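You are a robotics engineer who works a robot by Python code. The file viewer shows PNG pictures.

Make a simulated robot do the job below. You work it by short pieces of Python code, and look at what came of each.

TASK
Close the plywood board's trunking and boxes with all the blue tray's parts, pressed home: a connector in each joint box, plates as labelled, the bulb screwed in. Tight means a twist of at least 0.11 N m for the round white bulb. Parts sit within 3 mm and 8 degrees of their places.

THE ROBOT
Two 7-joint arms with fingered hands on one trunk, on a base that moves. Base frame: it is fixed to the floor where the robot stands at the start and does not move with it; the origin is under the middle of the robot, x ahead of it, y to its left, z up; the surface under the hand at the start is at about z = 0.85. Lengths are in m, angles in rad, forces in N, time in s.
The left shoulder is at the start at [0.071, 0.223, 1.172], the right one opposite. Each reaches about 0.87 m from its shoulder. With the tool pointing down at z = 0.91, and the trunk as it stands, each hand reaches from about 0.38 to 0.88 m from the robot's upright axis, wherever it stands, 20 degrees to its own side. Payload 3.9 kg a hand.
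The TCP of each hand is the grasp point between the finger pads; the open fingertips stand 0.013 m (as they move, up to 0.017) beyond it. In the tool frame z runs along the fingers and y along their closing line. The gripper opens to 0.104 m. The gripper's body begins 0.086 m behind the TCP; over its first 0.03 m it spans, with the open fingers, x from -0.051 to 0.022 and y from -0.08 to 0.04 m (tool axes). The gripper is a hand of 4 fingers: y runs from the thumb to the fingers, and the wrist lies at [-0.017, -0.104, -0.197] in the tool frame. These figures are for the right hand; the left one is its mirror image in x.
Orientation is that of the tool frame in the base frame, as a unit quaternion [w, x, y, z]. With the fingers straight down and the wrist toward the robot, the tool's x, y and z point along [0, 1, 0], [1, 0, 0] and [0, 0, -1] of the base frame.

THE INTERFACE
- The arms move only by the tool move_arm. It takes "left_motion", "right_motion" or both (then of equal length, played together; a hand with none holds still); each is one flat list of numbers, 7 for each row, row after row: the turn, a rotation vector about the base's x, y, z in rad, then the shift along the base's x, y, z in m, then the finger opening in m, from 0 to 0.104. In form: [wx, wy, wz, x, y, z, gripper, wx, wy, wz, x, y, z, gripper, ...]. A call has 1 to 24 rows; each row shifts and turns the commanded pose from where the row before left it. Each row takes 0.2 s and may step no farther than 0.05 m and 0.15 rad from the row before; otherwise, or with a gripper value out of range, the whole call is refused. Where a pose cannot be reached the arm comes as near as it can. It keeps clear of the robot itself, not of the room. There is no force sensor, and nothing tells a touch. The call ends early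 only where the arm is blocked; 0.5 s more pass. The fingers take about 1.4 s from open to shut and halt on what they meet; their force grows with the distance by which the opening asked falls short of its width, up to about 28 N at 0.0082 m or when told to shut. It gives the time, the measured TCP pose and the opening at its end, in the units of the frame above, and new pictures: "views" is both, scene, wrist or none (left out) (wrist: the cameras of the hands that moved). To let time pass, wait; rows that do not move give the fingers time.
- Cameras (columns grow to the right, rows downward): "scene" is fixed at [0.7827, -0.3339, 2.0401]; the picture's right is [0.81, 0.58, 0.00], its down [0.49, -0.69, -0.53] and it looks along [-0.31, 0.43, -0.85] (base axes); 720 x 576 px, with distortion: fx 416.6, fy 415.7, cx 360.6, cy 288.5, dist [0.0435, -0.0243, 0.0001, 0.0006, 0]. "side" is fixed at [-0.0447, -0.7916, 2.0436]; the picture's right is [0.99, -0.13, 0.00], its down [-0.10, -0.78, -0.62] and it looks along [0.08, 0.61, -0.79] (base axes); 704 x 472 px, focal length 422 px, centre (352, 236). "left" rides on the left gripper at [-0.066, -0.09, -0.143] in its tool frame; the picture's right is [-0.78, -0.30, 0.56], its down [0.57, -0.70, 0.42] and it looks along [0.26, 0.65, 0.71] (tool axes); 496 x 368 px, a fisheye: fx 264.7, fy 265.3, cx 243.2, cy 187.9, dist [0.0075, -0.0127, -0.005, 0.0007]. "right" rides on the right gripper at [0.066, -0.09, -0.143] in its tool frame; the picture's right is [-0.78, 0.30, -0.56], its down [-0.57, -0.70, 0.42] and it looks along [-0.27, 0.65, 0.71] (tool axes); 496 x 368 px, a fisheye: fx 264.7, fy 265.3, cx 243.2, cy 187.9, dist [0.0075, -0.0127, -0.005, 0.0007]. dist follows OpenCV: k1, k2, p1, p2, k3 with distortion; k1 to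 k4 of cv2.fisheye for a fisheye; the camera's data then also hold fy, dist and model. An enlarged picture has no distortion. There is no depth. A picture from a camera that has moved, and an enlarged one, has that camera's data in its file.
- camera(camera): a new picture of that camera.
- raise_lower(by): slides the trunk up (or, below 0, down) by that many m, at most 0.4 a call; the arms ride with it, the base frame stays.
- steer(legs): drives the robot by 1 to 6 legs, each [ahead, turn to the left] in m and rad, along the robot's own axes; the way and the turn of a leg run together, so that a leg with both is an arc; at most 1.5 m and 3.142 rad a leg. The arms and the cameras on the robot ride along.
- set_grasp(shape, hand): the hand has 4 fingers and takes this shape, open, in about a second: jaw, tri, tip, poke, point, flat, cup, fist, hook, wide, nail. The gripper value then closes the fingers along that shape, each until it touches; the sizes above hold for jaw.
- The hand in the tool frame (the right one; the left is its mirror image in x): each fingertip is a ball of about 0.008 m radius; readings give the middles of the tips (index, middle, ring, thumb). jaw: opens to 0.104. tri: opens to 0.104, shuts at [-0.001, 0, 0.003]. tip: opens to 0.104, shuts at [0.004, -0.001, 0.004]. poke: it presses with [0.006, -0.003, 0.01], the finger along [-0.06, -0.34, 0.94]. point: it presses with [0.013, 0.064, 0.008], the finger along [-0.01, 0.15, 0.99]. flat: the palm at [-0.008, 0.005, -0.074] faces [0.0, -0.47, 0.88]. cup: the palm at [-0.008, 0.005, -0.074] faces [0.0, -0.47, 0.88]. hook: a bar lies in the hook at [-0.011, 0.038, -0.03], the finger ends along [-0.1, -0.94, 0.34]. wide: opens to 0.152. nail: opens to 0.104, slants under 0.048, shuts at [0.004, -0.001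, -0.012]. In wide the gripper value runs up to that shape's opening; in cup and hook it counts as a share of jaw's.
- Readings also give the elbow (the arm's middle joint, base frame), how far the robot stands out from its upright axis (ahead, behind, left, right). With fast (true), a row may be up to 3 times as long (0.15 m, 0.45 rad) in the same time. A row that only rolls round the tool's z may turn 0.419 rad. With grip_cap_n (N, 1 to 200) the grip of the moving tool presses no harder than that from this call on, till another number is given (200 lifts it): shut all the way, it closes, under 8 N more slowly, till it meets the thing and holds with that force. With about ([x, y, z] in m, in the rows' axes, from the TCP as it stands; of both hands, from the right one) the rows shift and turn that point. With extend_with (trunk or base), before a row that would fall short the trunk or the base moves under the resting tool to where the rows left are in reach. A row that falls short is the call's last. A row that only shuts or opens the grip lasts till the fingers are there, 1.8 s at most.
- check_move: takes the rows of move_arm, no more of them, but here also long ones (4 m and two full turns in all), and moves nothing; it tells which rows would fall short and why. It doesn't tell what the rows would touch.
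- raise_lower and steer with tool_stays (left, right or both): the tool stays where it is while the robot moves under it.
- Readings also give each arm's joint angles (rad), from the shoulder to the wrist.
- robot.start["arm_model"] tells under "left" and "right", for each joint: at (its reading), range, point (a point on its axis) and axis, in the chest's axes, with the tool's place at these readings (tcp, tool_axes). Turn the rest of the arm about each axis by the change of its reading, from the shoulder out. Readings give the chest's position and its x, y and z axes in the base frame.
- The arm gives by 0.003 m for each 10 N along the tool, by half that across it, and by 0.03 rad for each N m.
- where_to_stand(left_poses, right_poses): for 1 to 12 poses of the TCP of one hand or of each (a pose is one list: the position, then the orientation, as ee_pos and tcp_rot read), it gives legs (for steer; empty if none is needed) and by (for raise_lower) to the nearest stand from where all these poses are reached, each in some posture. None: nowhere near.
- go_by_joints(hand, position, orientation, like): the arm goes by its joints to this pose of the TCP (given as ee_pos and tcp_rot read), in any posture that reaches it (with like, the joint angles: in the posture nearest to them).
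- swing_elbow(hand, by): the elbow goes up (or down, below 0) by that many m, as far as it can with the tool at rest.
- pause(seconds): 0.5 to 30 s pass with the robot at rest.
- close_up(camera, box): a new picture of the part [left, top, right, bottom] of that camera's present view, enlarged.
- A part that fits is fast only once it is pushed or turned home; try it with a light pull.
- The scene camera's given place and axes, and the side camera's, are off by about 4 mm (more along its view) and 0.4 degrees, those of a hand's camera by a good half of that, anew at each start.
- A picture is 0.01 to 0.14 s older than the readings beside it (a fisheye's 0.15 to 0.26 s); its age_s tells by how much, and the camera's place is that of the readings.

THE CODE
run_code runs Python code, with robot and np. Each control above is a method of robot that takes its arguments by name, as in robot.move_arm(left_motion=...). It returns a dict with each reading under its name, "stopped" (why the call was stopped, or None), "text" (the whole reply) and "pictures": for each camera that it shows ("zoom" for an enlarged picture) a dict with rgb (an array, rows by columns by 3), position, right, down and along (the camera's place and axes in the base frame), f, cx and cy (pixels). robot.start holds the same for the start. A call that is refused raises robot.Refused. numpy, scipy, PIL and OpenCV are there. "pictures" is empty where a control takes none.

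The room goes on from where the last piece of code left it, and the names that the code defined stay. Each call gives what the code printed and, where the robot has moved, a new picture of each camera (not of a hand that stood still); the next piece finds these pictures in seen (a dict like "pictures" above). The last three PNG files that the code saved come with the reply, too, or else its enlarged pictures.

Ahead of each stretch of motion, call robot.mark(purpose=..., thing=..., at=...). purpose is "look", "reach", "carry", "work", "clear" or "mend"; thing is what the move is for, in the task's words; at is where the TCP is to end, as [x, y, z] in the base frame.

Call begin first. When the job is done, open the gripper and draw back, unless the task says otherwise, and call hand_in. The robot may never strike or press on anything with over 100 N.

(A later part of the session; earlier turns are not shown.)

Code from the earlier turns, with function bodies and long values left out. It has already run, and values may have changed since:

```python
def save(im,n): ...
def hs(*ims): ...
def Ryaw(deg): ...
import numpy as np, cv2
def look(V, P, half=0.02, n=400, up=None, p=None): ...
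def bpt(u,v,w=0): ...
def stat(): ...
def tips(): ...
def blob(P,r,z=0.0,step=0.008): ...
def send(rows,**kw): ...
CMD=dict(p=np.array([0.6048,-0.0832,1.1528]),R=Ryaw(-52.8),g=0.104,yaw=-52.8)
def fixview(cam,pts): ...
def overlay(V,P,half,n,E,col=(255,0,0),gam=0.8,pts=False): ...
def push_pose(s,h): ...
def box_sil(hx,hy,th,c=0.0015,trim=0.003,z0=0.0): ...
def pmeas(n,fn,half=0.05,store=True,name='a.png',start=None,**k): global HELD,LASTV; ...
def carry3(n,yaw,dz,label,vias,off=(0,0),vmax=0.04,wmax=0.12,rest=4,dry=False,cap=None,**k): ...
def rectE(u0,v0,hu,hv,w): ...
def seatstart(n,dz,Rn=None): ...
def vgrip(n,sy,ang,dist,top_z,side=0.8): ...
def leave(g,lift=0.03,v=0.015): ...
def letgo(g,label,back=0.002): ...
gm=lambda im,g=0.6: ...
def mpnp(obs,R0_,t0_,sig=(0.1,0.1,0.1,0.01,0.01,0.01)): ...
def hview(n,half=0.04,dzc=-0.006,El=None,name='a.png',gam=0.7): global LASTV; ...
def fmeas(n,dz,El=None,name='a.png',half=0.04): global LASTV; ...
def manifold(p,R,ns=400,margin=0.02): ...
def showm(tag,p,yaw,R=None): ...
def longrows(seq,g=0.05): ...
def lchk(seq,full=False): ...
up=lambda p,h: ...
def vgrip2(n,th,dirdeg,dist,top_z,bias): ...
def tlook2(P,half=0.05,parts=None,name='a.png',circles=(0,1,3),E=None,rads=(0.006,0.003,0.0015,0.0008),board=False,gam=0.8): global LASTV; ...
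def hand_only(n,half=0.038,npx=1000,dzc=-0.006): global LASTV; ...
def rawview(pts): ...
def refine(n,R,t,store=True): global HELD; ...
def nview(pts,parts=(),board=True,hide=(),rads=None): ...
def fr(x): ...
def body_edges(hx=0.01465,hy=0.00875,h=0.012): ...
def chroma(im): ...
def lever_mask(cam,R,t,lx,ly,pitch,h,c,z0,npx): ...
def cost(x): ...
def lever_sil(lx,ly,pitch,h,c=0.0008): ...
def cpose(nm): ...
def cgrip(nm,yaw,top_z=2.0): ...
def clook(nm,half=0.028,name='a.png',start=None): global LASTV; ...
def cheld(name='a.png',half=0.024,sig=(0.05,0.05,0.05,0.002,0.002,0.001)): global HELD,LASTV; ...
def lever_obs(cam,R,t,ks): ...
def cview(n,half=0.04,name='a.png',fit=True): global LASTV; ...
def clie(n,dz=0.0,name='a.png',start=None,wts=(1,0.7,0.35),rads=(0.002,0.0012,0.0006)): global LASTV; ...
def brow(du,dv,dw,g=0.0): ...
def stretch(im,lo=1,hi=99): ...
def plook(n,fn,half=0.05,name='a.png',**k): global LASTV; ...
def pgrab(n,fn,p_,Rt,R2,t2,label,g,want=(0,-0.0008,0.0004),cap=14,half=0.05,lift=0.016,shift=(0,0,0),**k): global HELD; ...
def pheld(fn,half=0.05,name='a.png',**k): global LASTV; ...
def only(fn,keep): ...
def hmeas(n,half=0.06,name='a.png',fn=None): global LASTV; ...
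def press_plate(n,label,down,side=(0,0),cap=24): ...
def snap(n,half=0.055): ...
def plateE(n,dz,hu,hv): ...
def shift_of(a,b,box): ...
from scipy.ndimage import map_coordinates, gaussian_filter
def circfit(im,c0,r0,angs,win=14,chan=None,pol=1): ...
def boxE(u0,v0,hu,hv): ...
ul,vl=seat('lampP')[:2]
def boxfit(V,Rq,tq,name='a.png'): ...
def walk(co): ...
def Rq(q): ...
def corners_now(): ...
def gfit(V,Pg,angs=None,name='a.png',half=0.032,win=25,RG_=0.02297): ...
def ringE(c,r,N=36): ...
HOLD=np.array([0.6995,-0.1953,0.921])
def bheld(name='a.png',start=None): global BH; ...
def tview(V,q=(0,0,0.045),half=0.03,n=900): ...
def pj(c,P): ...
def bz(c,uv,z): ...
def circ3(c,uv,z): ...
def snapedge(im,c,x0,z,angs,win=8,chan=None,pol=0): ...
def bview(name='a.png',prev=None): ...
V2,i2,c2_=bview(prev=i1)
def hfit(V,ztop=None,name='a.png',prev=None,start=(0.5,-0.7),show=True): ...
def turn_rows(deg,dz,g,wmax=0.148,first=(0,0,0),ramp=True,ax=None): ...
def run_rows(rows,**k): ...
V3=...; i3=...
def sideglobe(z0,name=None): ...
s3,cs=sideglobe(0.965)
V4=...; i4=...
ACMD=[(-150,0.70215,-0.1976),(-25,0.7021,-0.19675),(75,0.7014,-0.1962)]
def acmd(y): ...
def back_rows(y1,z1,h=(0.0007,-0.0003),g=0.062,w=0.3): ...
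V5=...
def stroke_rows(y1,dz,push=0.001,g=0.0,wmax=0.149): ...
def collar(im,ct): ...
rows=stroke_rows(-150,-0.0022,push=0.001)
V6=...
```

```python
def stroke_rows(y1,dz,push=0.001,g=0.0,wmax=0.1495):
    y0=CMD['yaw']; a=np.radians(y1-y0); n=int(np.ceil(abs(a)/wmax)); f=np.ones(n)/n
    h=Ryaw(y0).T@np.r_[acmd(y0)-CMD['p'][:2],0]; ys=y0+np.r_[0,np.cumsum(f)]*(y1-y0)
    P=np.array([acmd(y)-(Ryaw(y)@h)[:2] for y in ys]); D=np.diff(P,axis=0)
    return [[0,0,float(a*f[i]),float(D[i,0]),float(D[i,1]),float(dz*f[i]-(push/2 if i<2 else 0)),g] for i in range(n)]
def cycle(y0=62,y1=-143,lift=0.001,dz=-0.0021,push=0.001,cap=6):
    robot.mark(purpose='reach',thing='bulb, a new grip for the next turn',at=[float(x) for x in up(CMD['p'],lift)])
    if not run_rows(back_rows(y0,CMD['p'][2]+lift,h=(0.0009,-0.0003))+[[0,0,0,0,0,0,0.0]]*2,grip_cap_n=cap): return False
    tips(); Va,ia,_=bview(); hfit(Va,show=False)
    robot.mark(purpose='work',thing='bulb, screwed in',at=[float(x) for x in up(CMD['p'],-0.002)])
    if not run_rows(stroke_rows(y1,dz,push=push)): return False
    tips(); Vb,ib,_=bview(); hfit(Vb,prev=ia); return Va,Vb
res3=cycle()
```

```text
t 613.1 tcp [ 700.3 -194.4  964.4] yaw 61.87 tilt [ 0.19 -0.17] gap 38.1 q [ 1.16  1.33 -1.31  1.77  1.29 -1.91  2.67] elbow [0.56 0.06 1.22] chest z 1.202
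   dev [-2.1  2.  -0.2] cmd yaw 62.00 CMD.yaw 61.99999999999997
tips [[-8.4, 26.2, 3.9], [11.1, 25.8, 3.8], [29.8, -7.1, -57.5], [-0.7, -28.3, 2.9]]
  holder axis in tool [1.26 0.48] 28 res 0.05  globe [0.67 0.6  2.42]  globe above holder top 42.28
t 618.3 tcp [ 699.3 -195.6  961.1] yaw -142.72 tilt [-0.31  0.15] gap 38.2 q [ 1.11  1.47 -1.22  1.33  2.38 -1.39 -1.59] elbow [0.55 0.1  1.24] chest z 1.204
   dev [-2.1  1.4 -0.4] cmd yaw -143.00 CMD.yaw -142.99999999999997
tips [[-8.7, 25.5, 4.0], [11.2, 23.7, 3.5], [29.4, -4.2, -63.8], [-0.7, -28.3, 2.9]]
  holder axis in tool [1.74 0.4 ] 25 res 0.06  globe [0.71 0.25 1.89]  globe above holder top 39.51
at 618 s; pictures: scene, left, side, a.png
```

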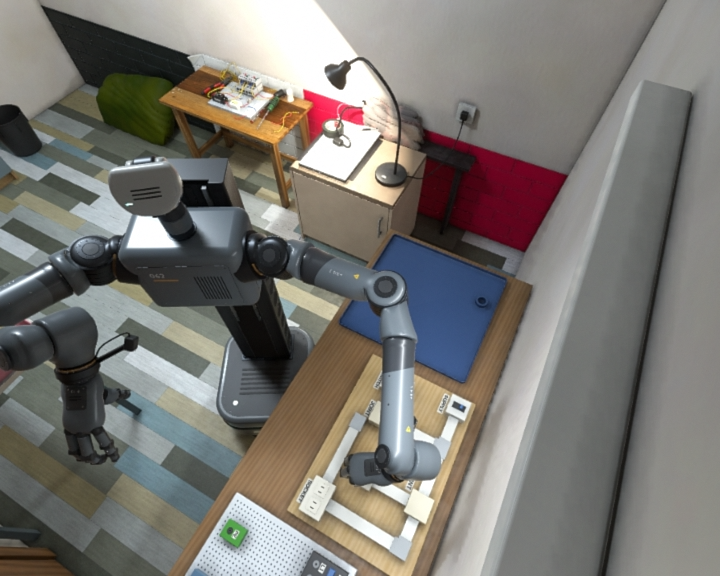

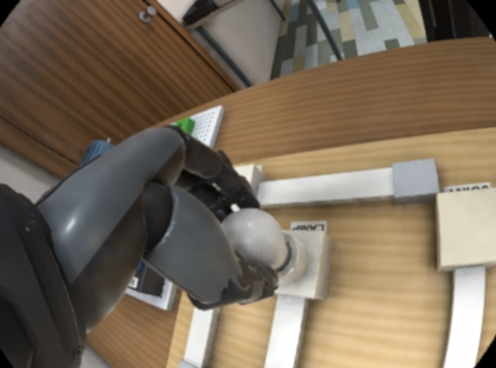

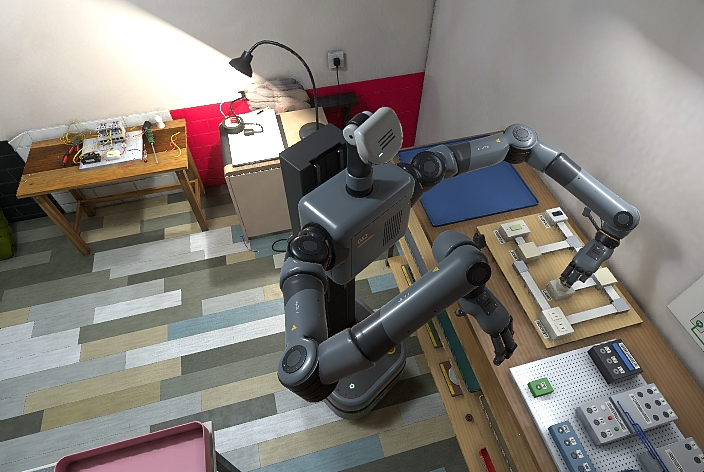

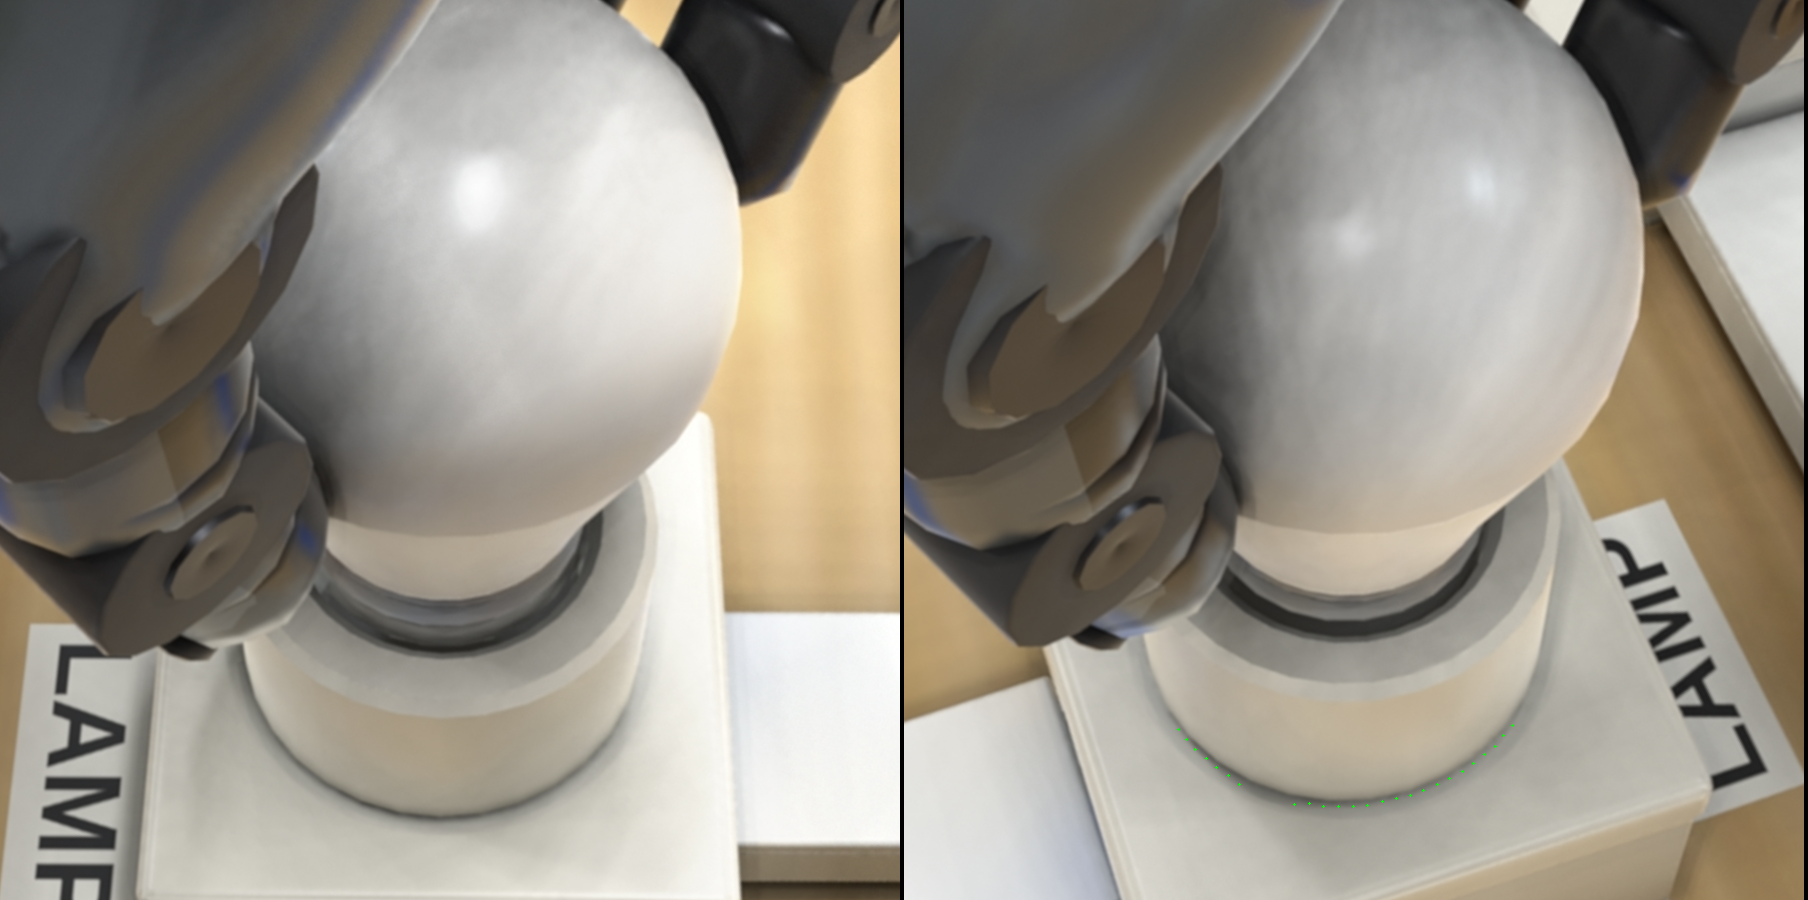

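```python
res4=cycle(lift=0.0013,dz=-0.0019)
```

```text
t 623.4 tcp [ 700.1 -194.1  960.3] yaw 62.09 tilt [ 0.08 -0.14] gap 38.1 q [ 1.15  1.32 -1.31  1.76  1.29 -1.9   2.67] elbow [0.56 0.06 1.23] chest z 1.208
   dev [-2.3  2.3 -2.5] cmd yaw 62.00 CMD.yaw 61.99999999999986
tips [[-8.7, 25.5, 4.0], [11.3, 25.8, 4.5], [29.9, -6.9, -60.1], [0.3, -29.6, 3.5]]
  holder axis in tool [ 0.95 -0.29] 28 res 0.03  globe [0.56 0.1  1.58]  globe above holder top 39.02
t 628.7 tcp [ 699.  -195.4  959.4] yaw -142.98 tilt [-0.21  0.1 ] gap 38.4 q [ 1.13  1.47 -1.24  1.32  2.39 -1.39 -1.6 ] elbow [0.55 0.1  1.24] chest z 1.204
   dev [-2.4  1.6 -0.5] cmd yaw -143.00 CMD.yaw -142.99999999999997
tips [[-9.0, 26.8, 2.9], [11.3, 25.8, 4.5], [30.4, -4.6, -63.8], [-0.1, -29.3, 2.5]]
  holder axis in tool [1.86 1.  ] 25 res 0.05  globe [0.98 0.52 2.  ]  globe above holder top 37.70
at 629 s; pictures: scene, side, a.png
```

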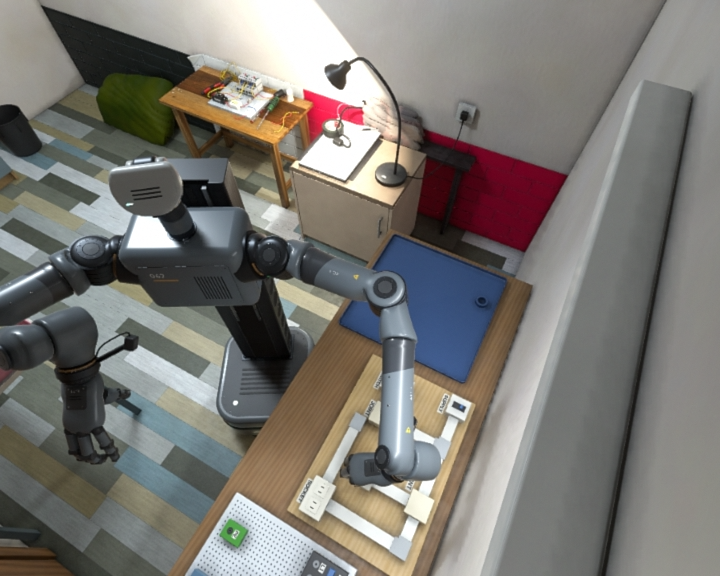

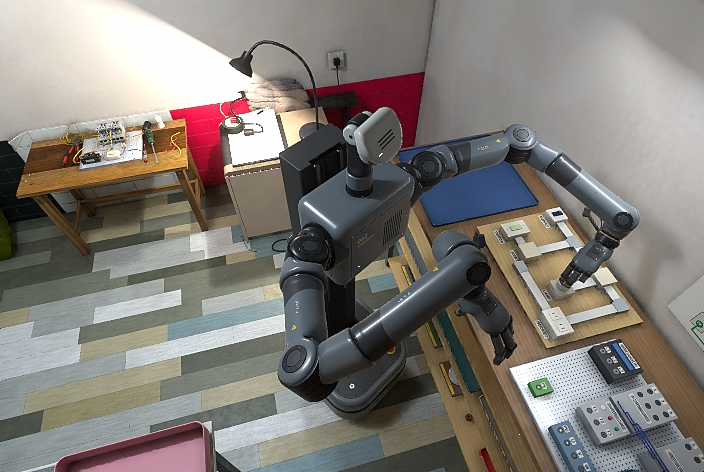

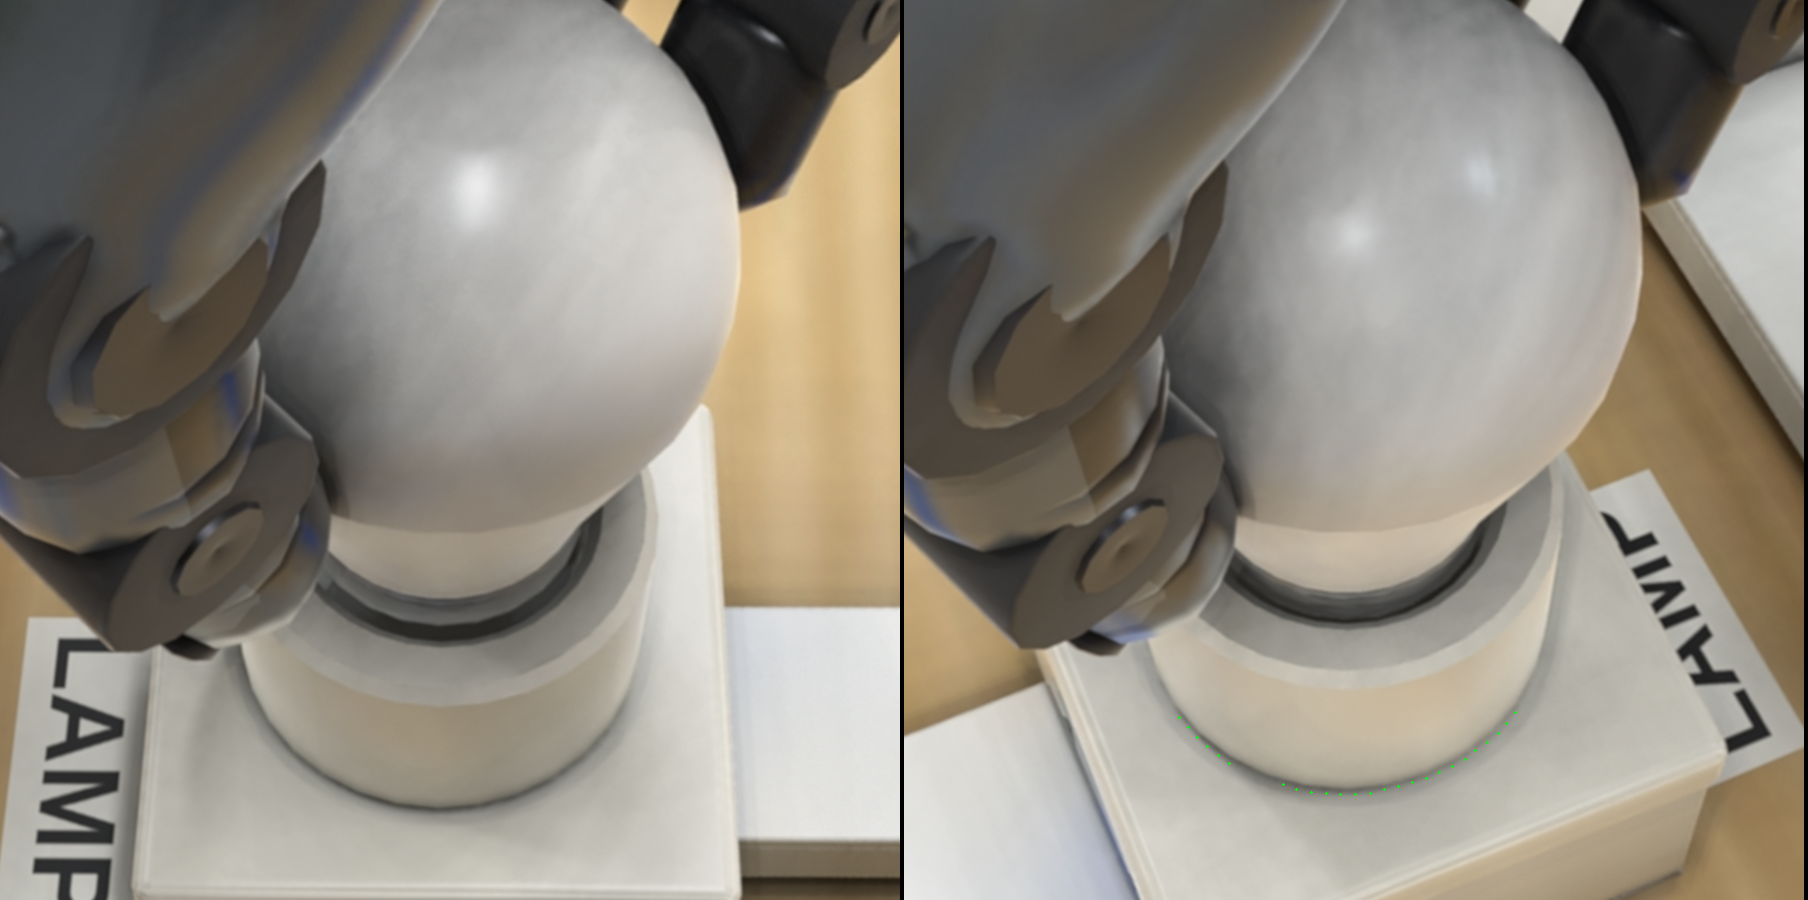

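```python
Pl=bpt(ul,vl,0.03)
Vf=[fixview('scene',blob(Pl,0.06)),fixview('side',blob(Pl,0.06))]
ims=[np.ascontiguousarray(overlay(W_,Pl,0.05,660,plateE('lampP',0.001,0.0294,0.0294),gam=0.9)) for W_ in Vf]
Vn=rawview(blob(Pl,0.06)); ims.append(np.ascontiguousarray(overlay(Vn,Pl,0.05,660,plateE('lampP',0.001,0.0294,0.0294),gam=0.9)))
save(hs(*ims),'a.png')
save(hs(*[np.ascontiguousarray(overlay(W_,Pl,0.05,660,plateE('lampP',0.001,0.0294,0.0294),gam=0.9)) for W_ in (V6,res3[1],res4[1])]),'b.png')
```

```text
at 629 s; pictures: a.png, b.png
```

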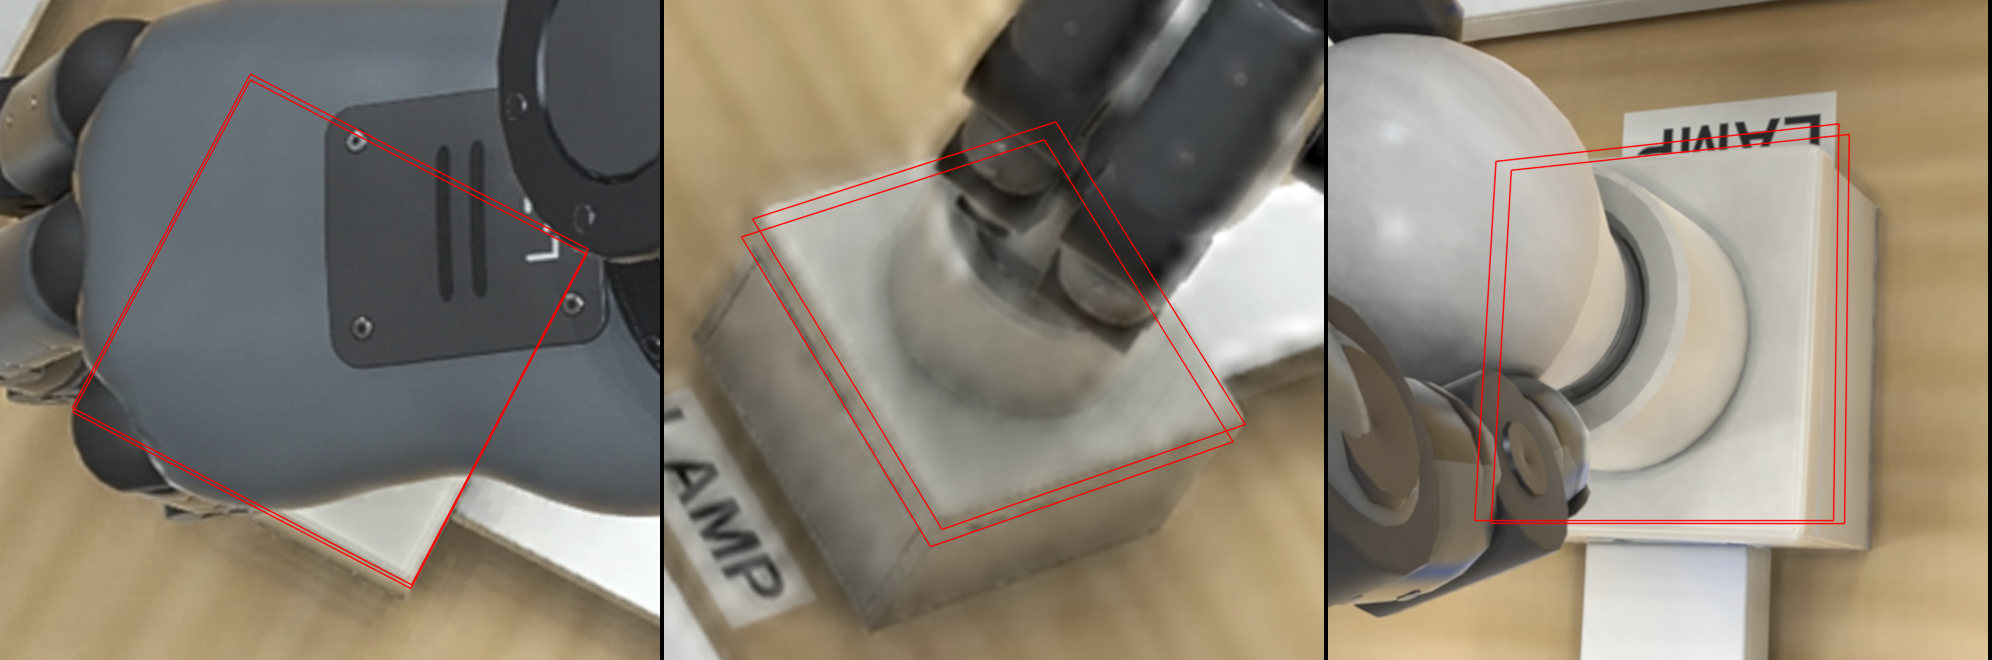

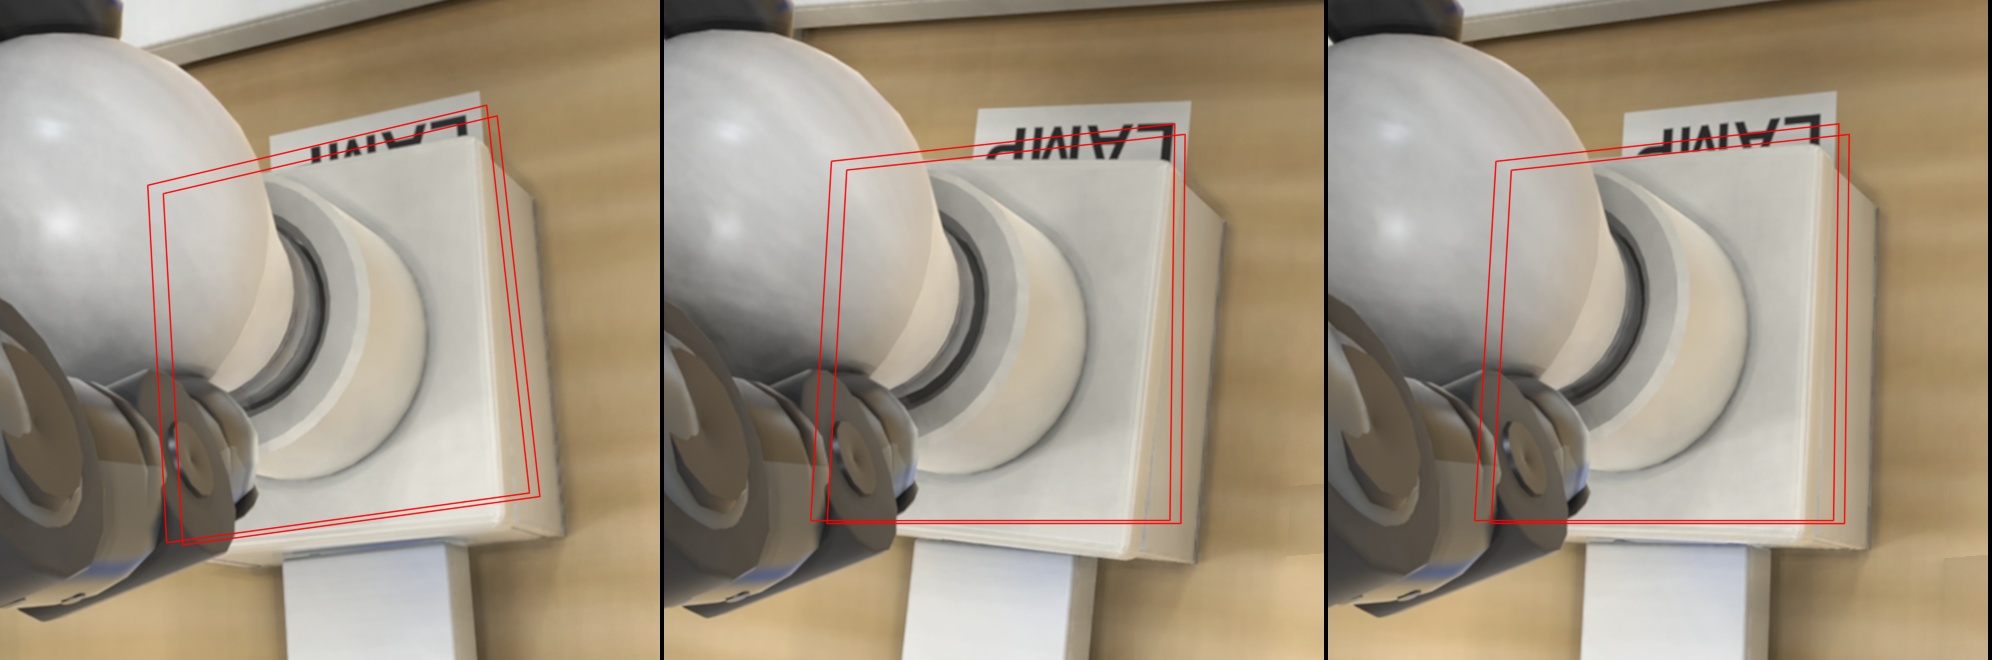

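```python
def depth_px(V):
    """pixels from the bulb's collar edge to the holder's outer top edge, down the middle of the tool-fixed view"""
    im,ct=tview(V,(0,0,0.03),0.04,900); g=gaussian_filter(im.astype(float).mean(2),1.0)[:,432:462].mean(1); gr=np.gradient(g)
    k1=560+int(np.argmin(gr[560:625])); k2=k1+6+int(np.argmax(gr[k1+6:k1+75]))
    sub=lambda k,s:k+0.5*(s*gr[k-1]-s*gr[k+1])/(s*gr[k-1]-2*s*gr[k]+s*gr[k+1])
    return round(sub(k1,-1),1),round(sub(k2,1),1),round(sub(k2,1)-sub(k1,-1),1)
print([depth_px(W_) for W_ in (V2,V3,V4,V5,V6,res3[0],res3[1],res4[0],res4[1])])
res5=cycle(lift=0.0013,dz=-0.0017)
if res5: print([depth_px(W_) for W_ in res5])
```

```text
[(np.float64(606.0), np.float64(679.8), np.float64(73.8)), (np.float64(600.4), np.float64(679.0), np.float64(78.6)), (np.float64(593.3), np.float64(661.9), np.float64(68.7)), (np.float64(607.6), np.float64(676.3), np.float64(68.8)), (np.float64(602.6), np.float64(660.1), np.float64(57.4)), (np.float64(599.5), np.float64(658.1), np.float64(58.6)), (np.float64(594.5), np.float64(641.8), np.float64(47.3)), (np.float64(597.9), np.float64(646.1), np.float64(48.2)), (np.float64(591.6), np.float64(622.8), np.float64(31.2))]
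t 634.1 tcp [ 699.7 -193.1  959.4] yaw 62.23 tilt [0.25 0.06] gap 40.0 q [ 1.17  1.33 -1.33  1.77  1.3  -1.9   2.68] elbow [0.56 0.06 1.23] chest z 1.206
   dev [-2.7  3.3 -1.8] cmd yaw 62.00 CMD.yaw 61.999999999999915
tips [[-9.3, 26.4, 4.1], [11.3, 25.8, 4.5], [29.6, -6.9, -60.6], [0.1, -29.7, 2.2]]
  holder axis in tool [ 0.14 -0.03] 28 res 0.06  globe [-0.32  0.43  1.57]  globe above holder top 38.13
t 639.3 tcp [ 697.5 -194.7  957.4] yaw -143.23 tilt [-0.26  0.26] gap 38.2 q [ 1.11  1.46 -1.24  1.32  2.39 -1.39 -1.6 ] elbow [0.55 0.09 1.24] chest z 1.206
   dev [-3.9  2.3 -1.1] cmd yaw -143.00 CMD.yaw -142.99999999999997
tips [[-9.3, 26.4, 4.1], [11.3, 25.8, 4.5], [30.4, -5.0, -64.5], [-0.5, -29.5, 3.3]]
  holder axis in tool [2.1  0.66] 23 res 0.05  globe [0.32 0.42 1.59]  globe above holder top 36.11
[(np.float64(603.3), np.float64(641.0), np.float64(37.6)), (np.float64(593.0), np.float64(618.9), np.float64(25.9))]
at 639 s; pictures: scene, side, a.png
```

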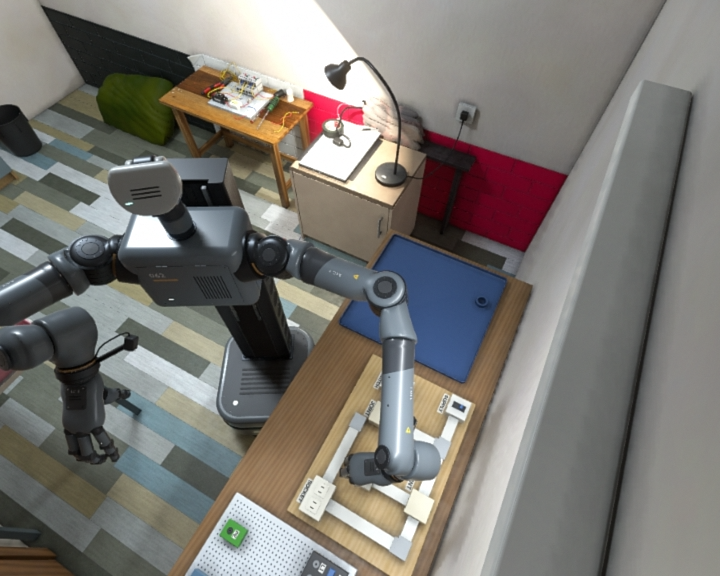

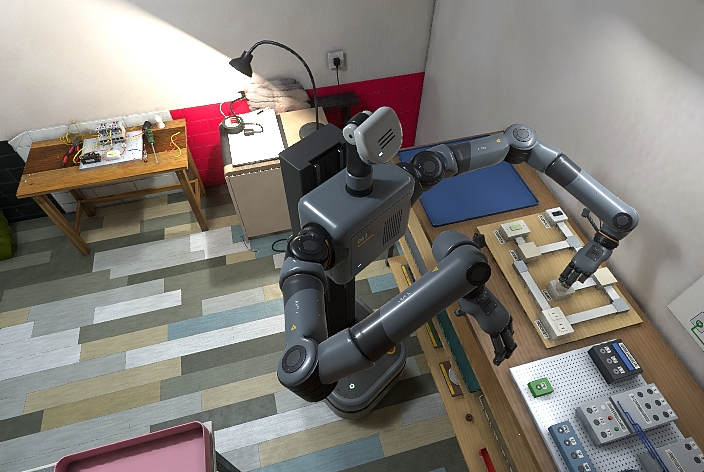

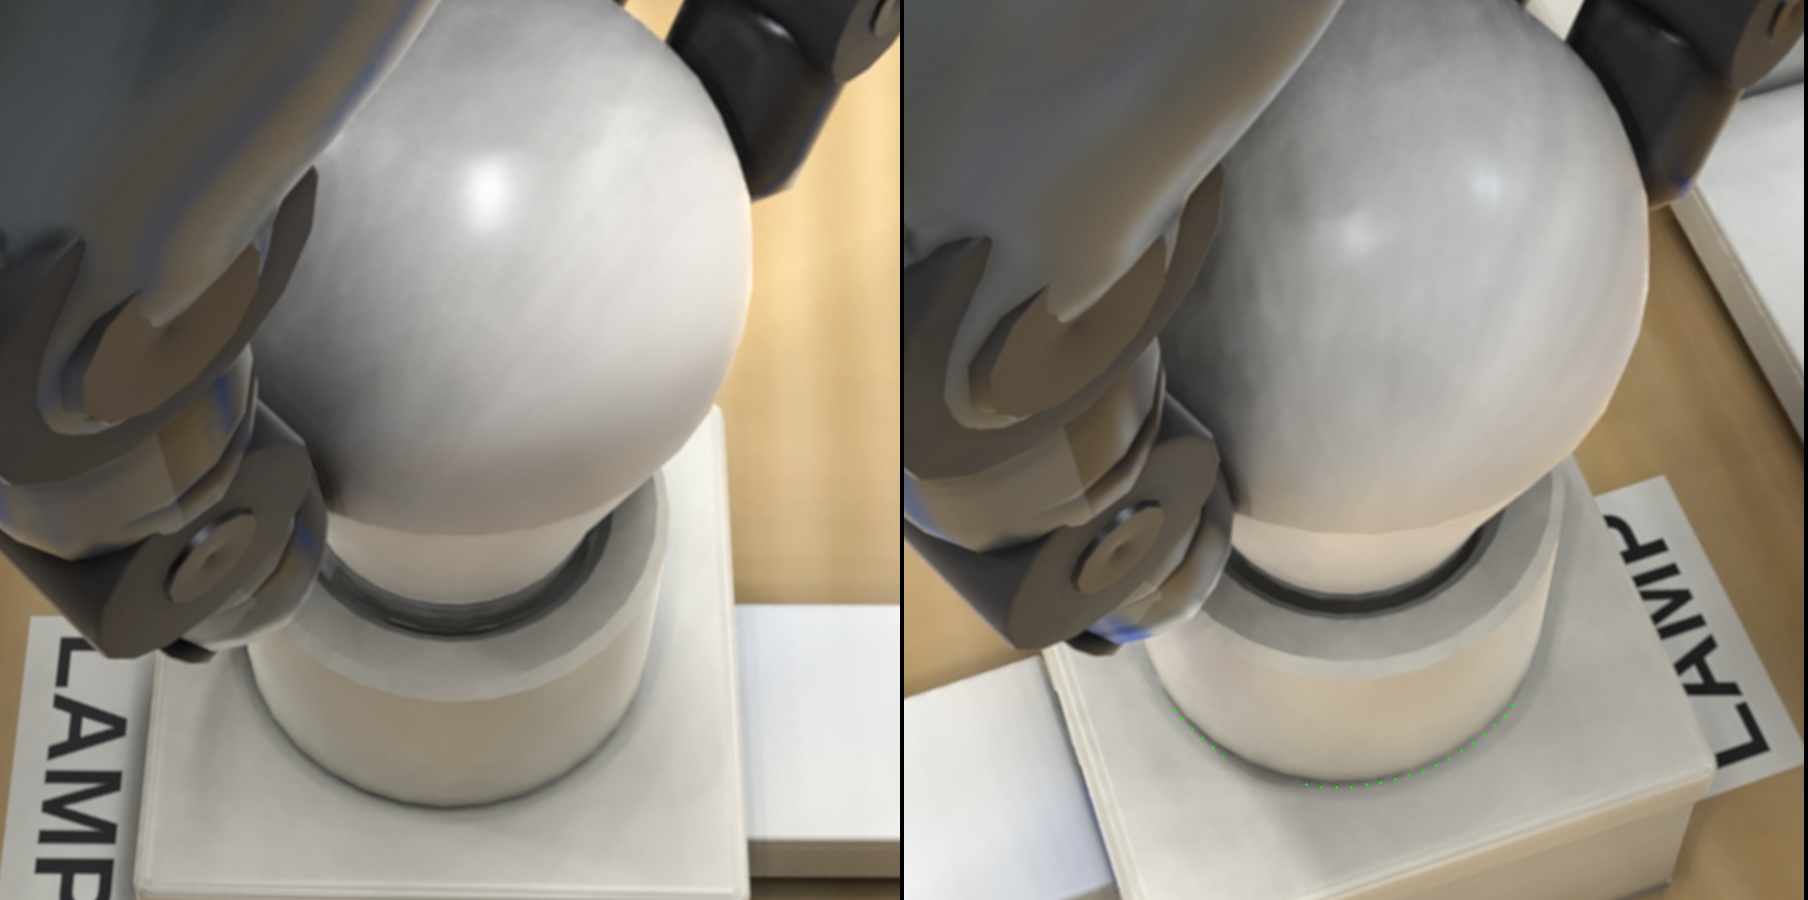

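```python
def depth2(V):
    im,ct=tview(V,(0,0,0.03),0.04,900); g=gaussian_filter(im.astype(float).mean(2),1.0)[:,432:462].mean(1); gr=np.gradient(g)
    k1=560+int(np.argmin(gr[560:625])); k2=740+int(np.argmin(g[740:860]))
    sub=lambda f,k:k+0.5*(f[k-1]-f[k+1])/(f[k-1]-2*f[k]+f[k+1])
    return float(round(sub(g,k2)-sub(gr,k1),1))
print([depth2(W_) for W_ in (V2,V3,V4,V5,V6,*res3,*res4,*res5)])
res6=cycle(lift=0.0013,dz=-0.0010)
if res6: print([depth_px(W_) for W_ in res6],[depth2(W_) for W_ in res6])
```

```text
[231.9, 231.8, 224.1, 224.1, 213.6, 217.5, 207.0, 210.3, 198.0, 203.8, 188.9]
t 644.5 tcp [ 699.3 -194.1  958.4] yaw 61.98 tilt [0.36 0.03] gap 39.0 q [ 1.19  1.33 -1.37  1.76  1.31 -1.88  2.68] elbow [0.56 0.06 1.23] chest z 1.205
   dev [-3.1  2.3 -1.4] cmd yaw 62.00 CMD.yaw 61.999999999999886
tips [[-9.3, 26.4, 4.1], [11.3, 25.8, 4.5], [29.6, -7.2, -59.7], [-0.5, -29.5, 3.3]]
  holder axis in tool [1.21 0.74] 28 res 0.06  globe [0.44 0.8  1.29]  globe above holder top 37.41
t 649.8 tcp [ 698.  -195.4  955.7] yaw -142.98 tilt [-0.1   0.05] gap 31.8 q [ 1.17  1.47 -1.31  1.32  2.41 -1.38 -1.61] elbow [0.55 0.1  1.25] chest z 1.203
   dev [-3.4  1.6 -2.1] cmd yaw -143.00 CMD.yaw -142.99999999999997
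tips [[-8.7, 24.1, 3.2], [11.3, 21.7, 2.8], [29.3, -6.1, -61.4], [0.4, -27.5, 2.7]]
  holder axis in tool [1.39 0.26] 21 res 0.25  globe [ 1.19  0.33 -6.33]  globe above holder top 42.33
[(np.float64(595.4), np.float64(621.6), np.float64(26.2)), (np.float64(582.2), np.float64(620.7), np.float64(38.5))] [195.4, 321.0]
at 650 s; pictures: scene, left, side, a.png
```

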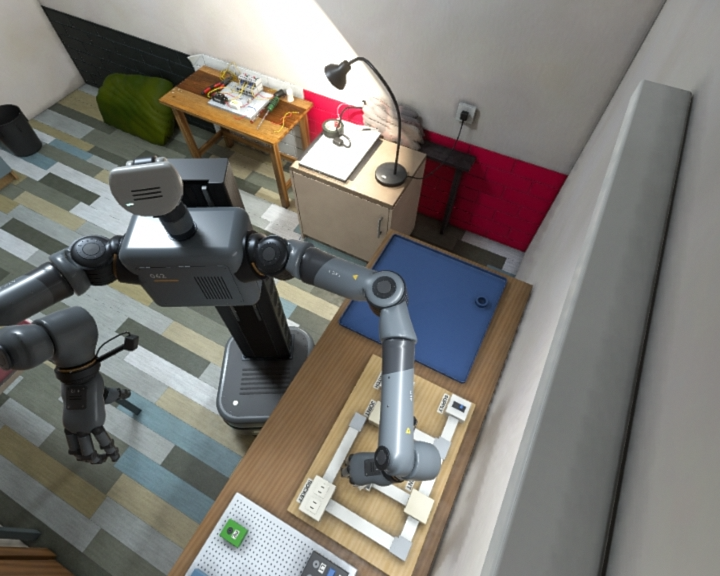

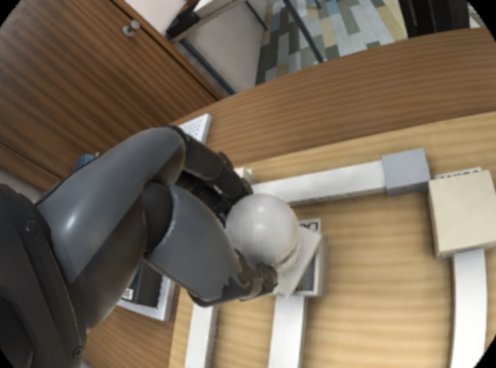

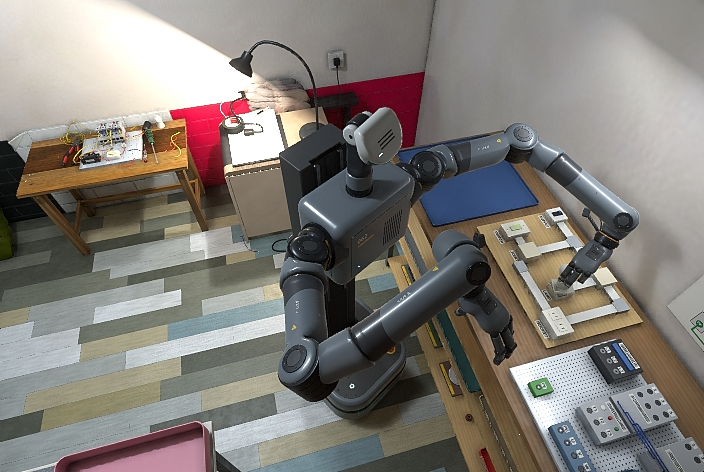

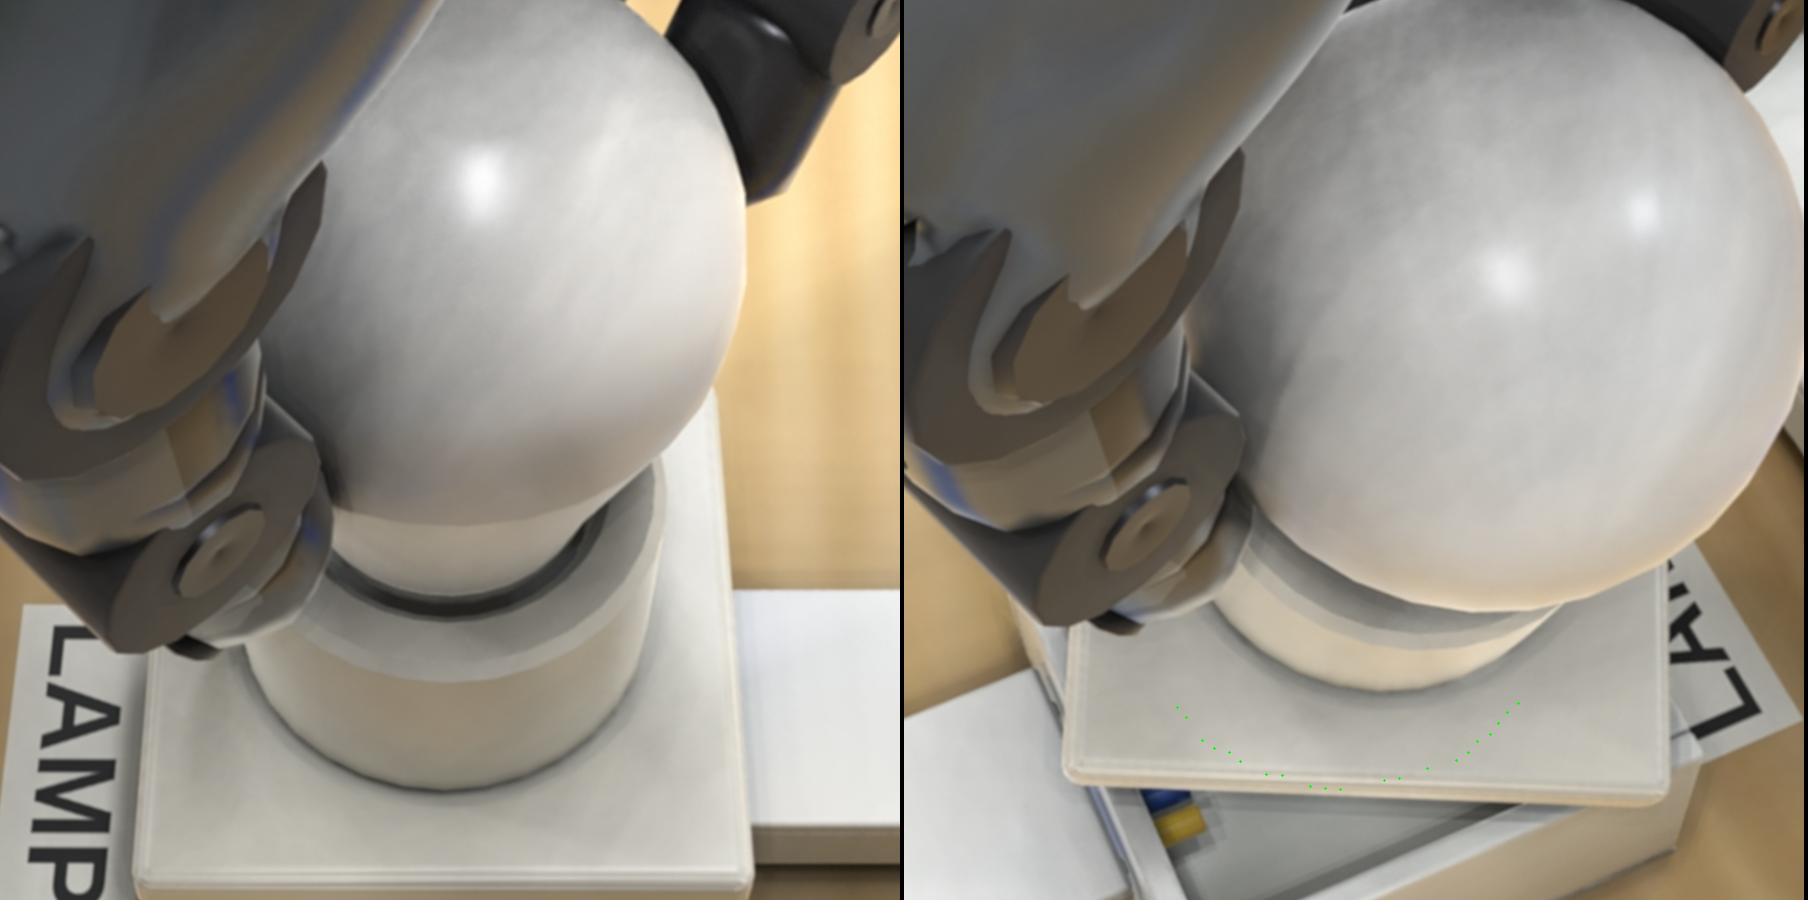

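```python
Pl=bpt(ul,vl,0.05)
Vf=[rawview(blob(Pl,0.08)),fixview('scene',blob(Pl,0.09)),fixview('side',blob(Pl,0.09))]
CMx=[];ims=[]
for W_ in Vf:
    im,cam=look(W_,Pl,0.065,900,up=(0,0,1)); CMx.append(cam); ims.append((255*(im/255.)**0.8).astype(np.uint8))
save(hs(ims[0],ims[2]),'a.png'); save(ims[1],'b.png')
r=robot.camera(camera='right'); 
try:
    Vr=fixview('right',blob(Pl,0.09)); save(look(Vr,Pl,0.07,800,up=(0,0,1))[0],'c.png')
except Exception as e: print('right',e); save(r['pictures']['right']['rgb'],'c.png')
```

```text
at 650 s; pictures: a.png, b.png, c.png
```

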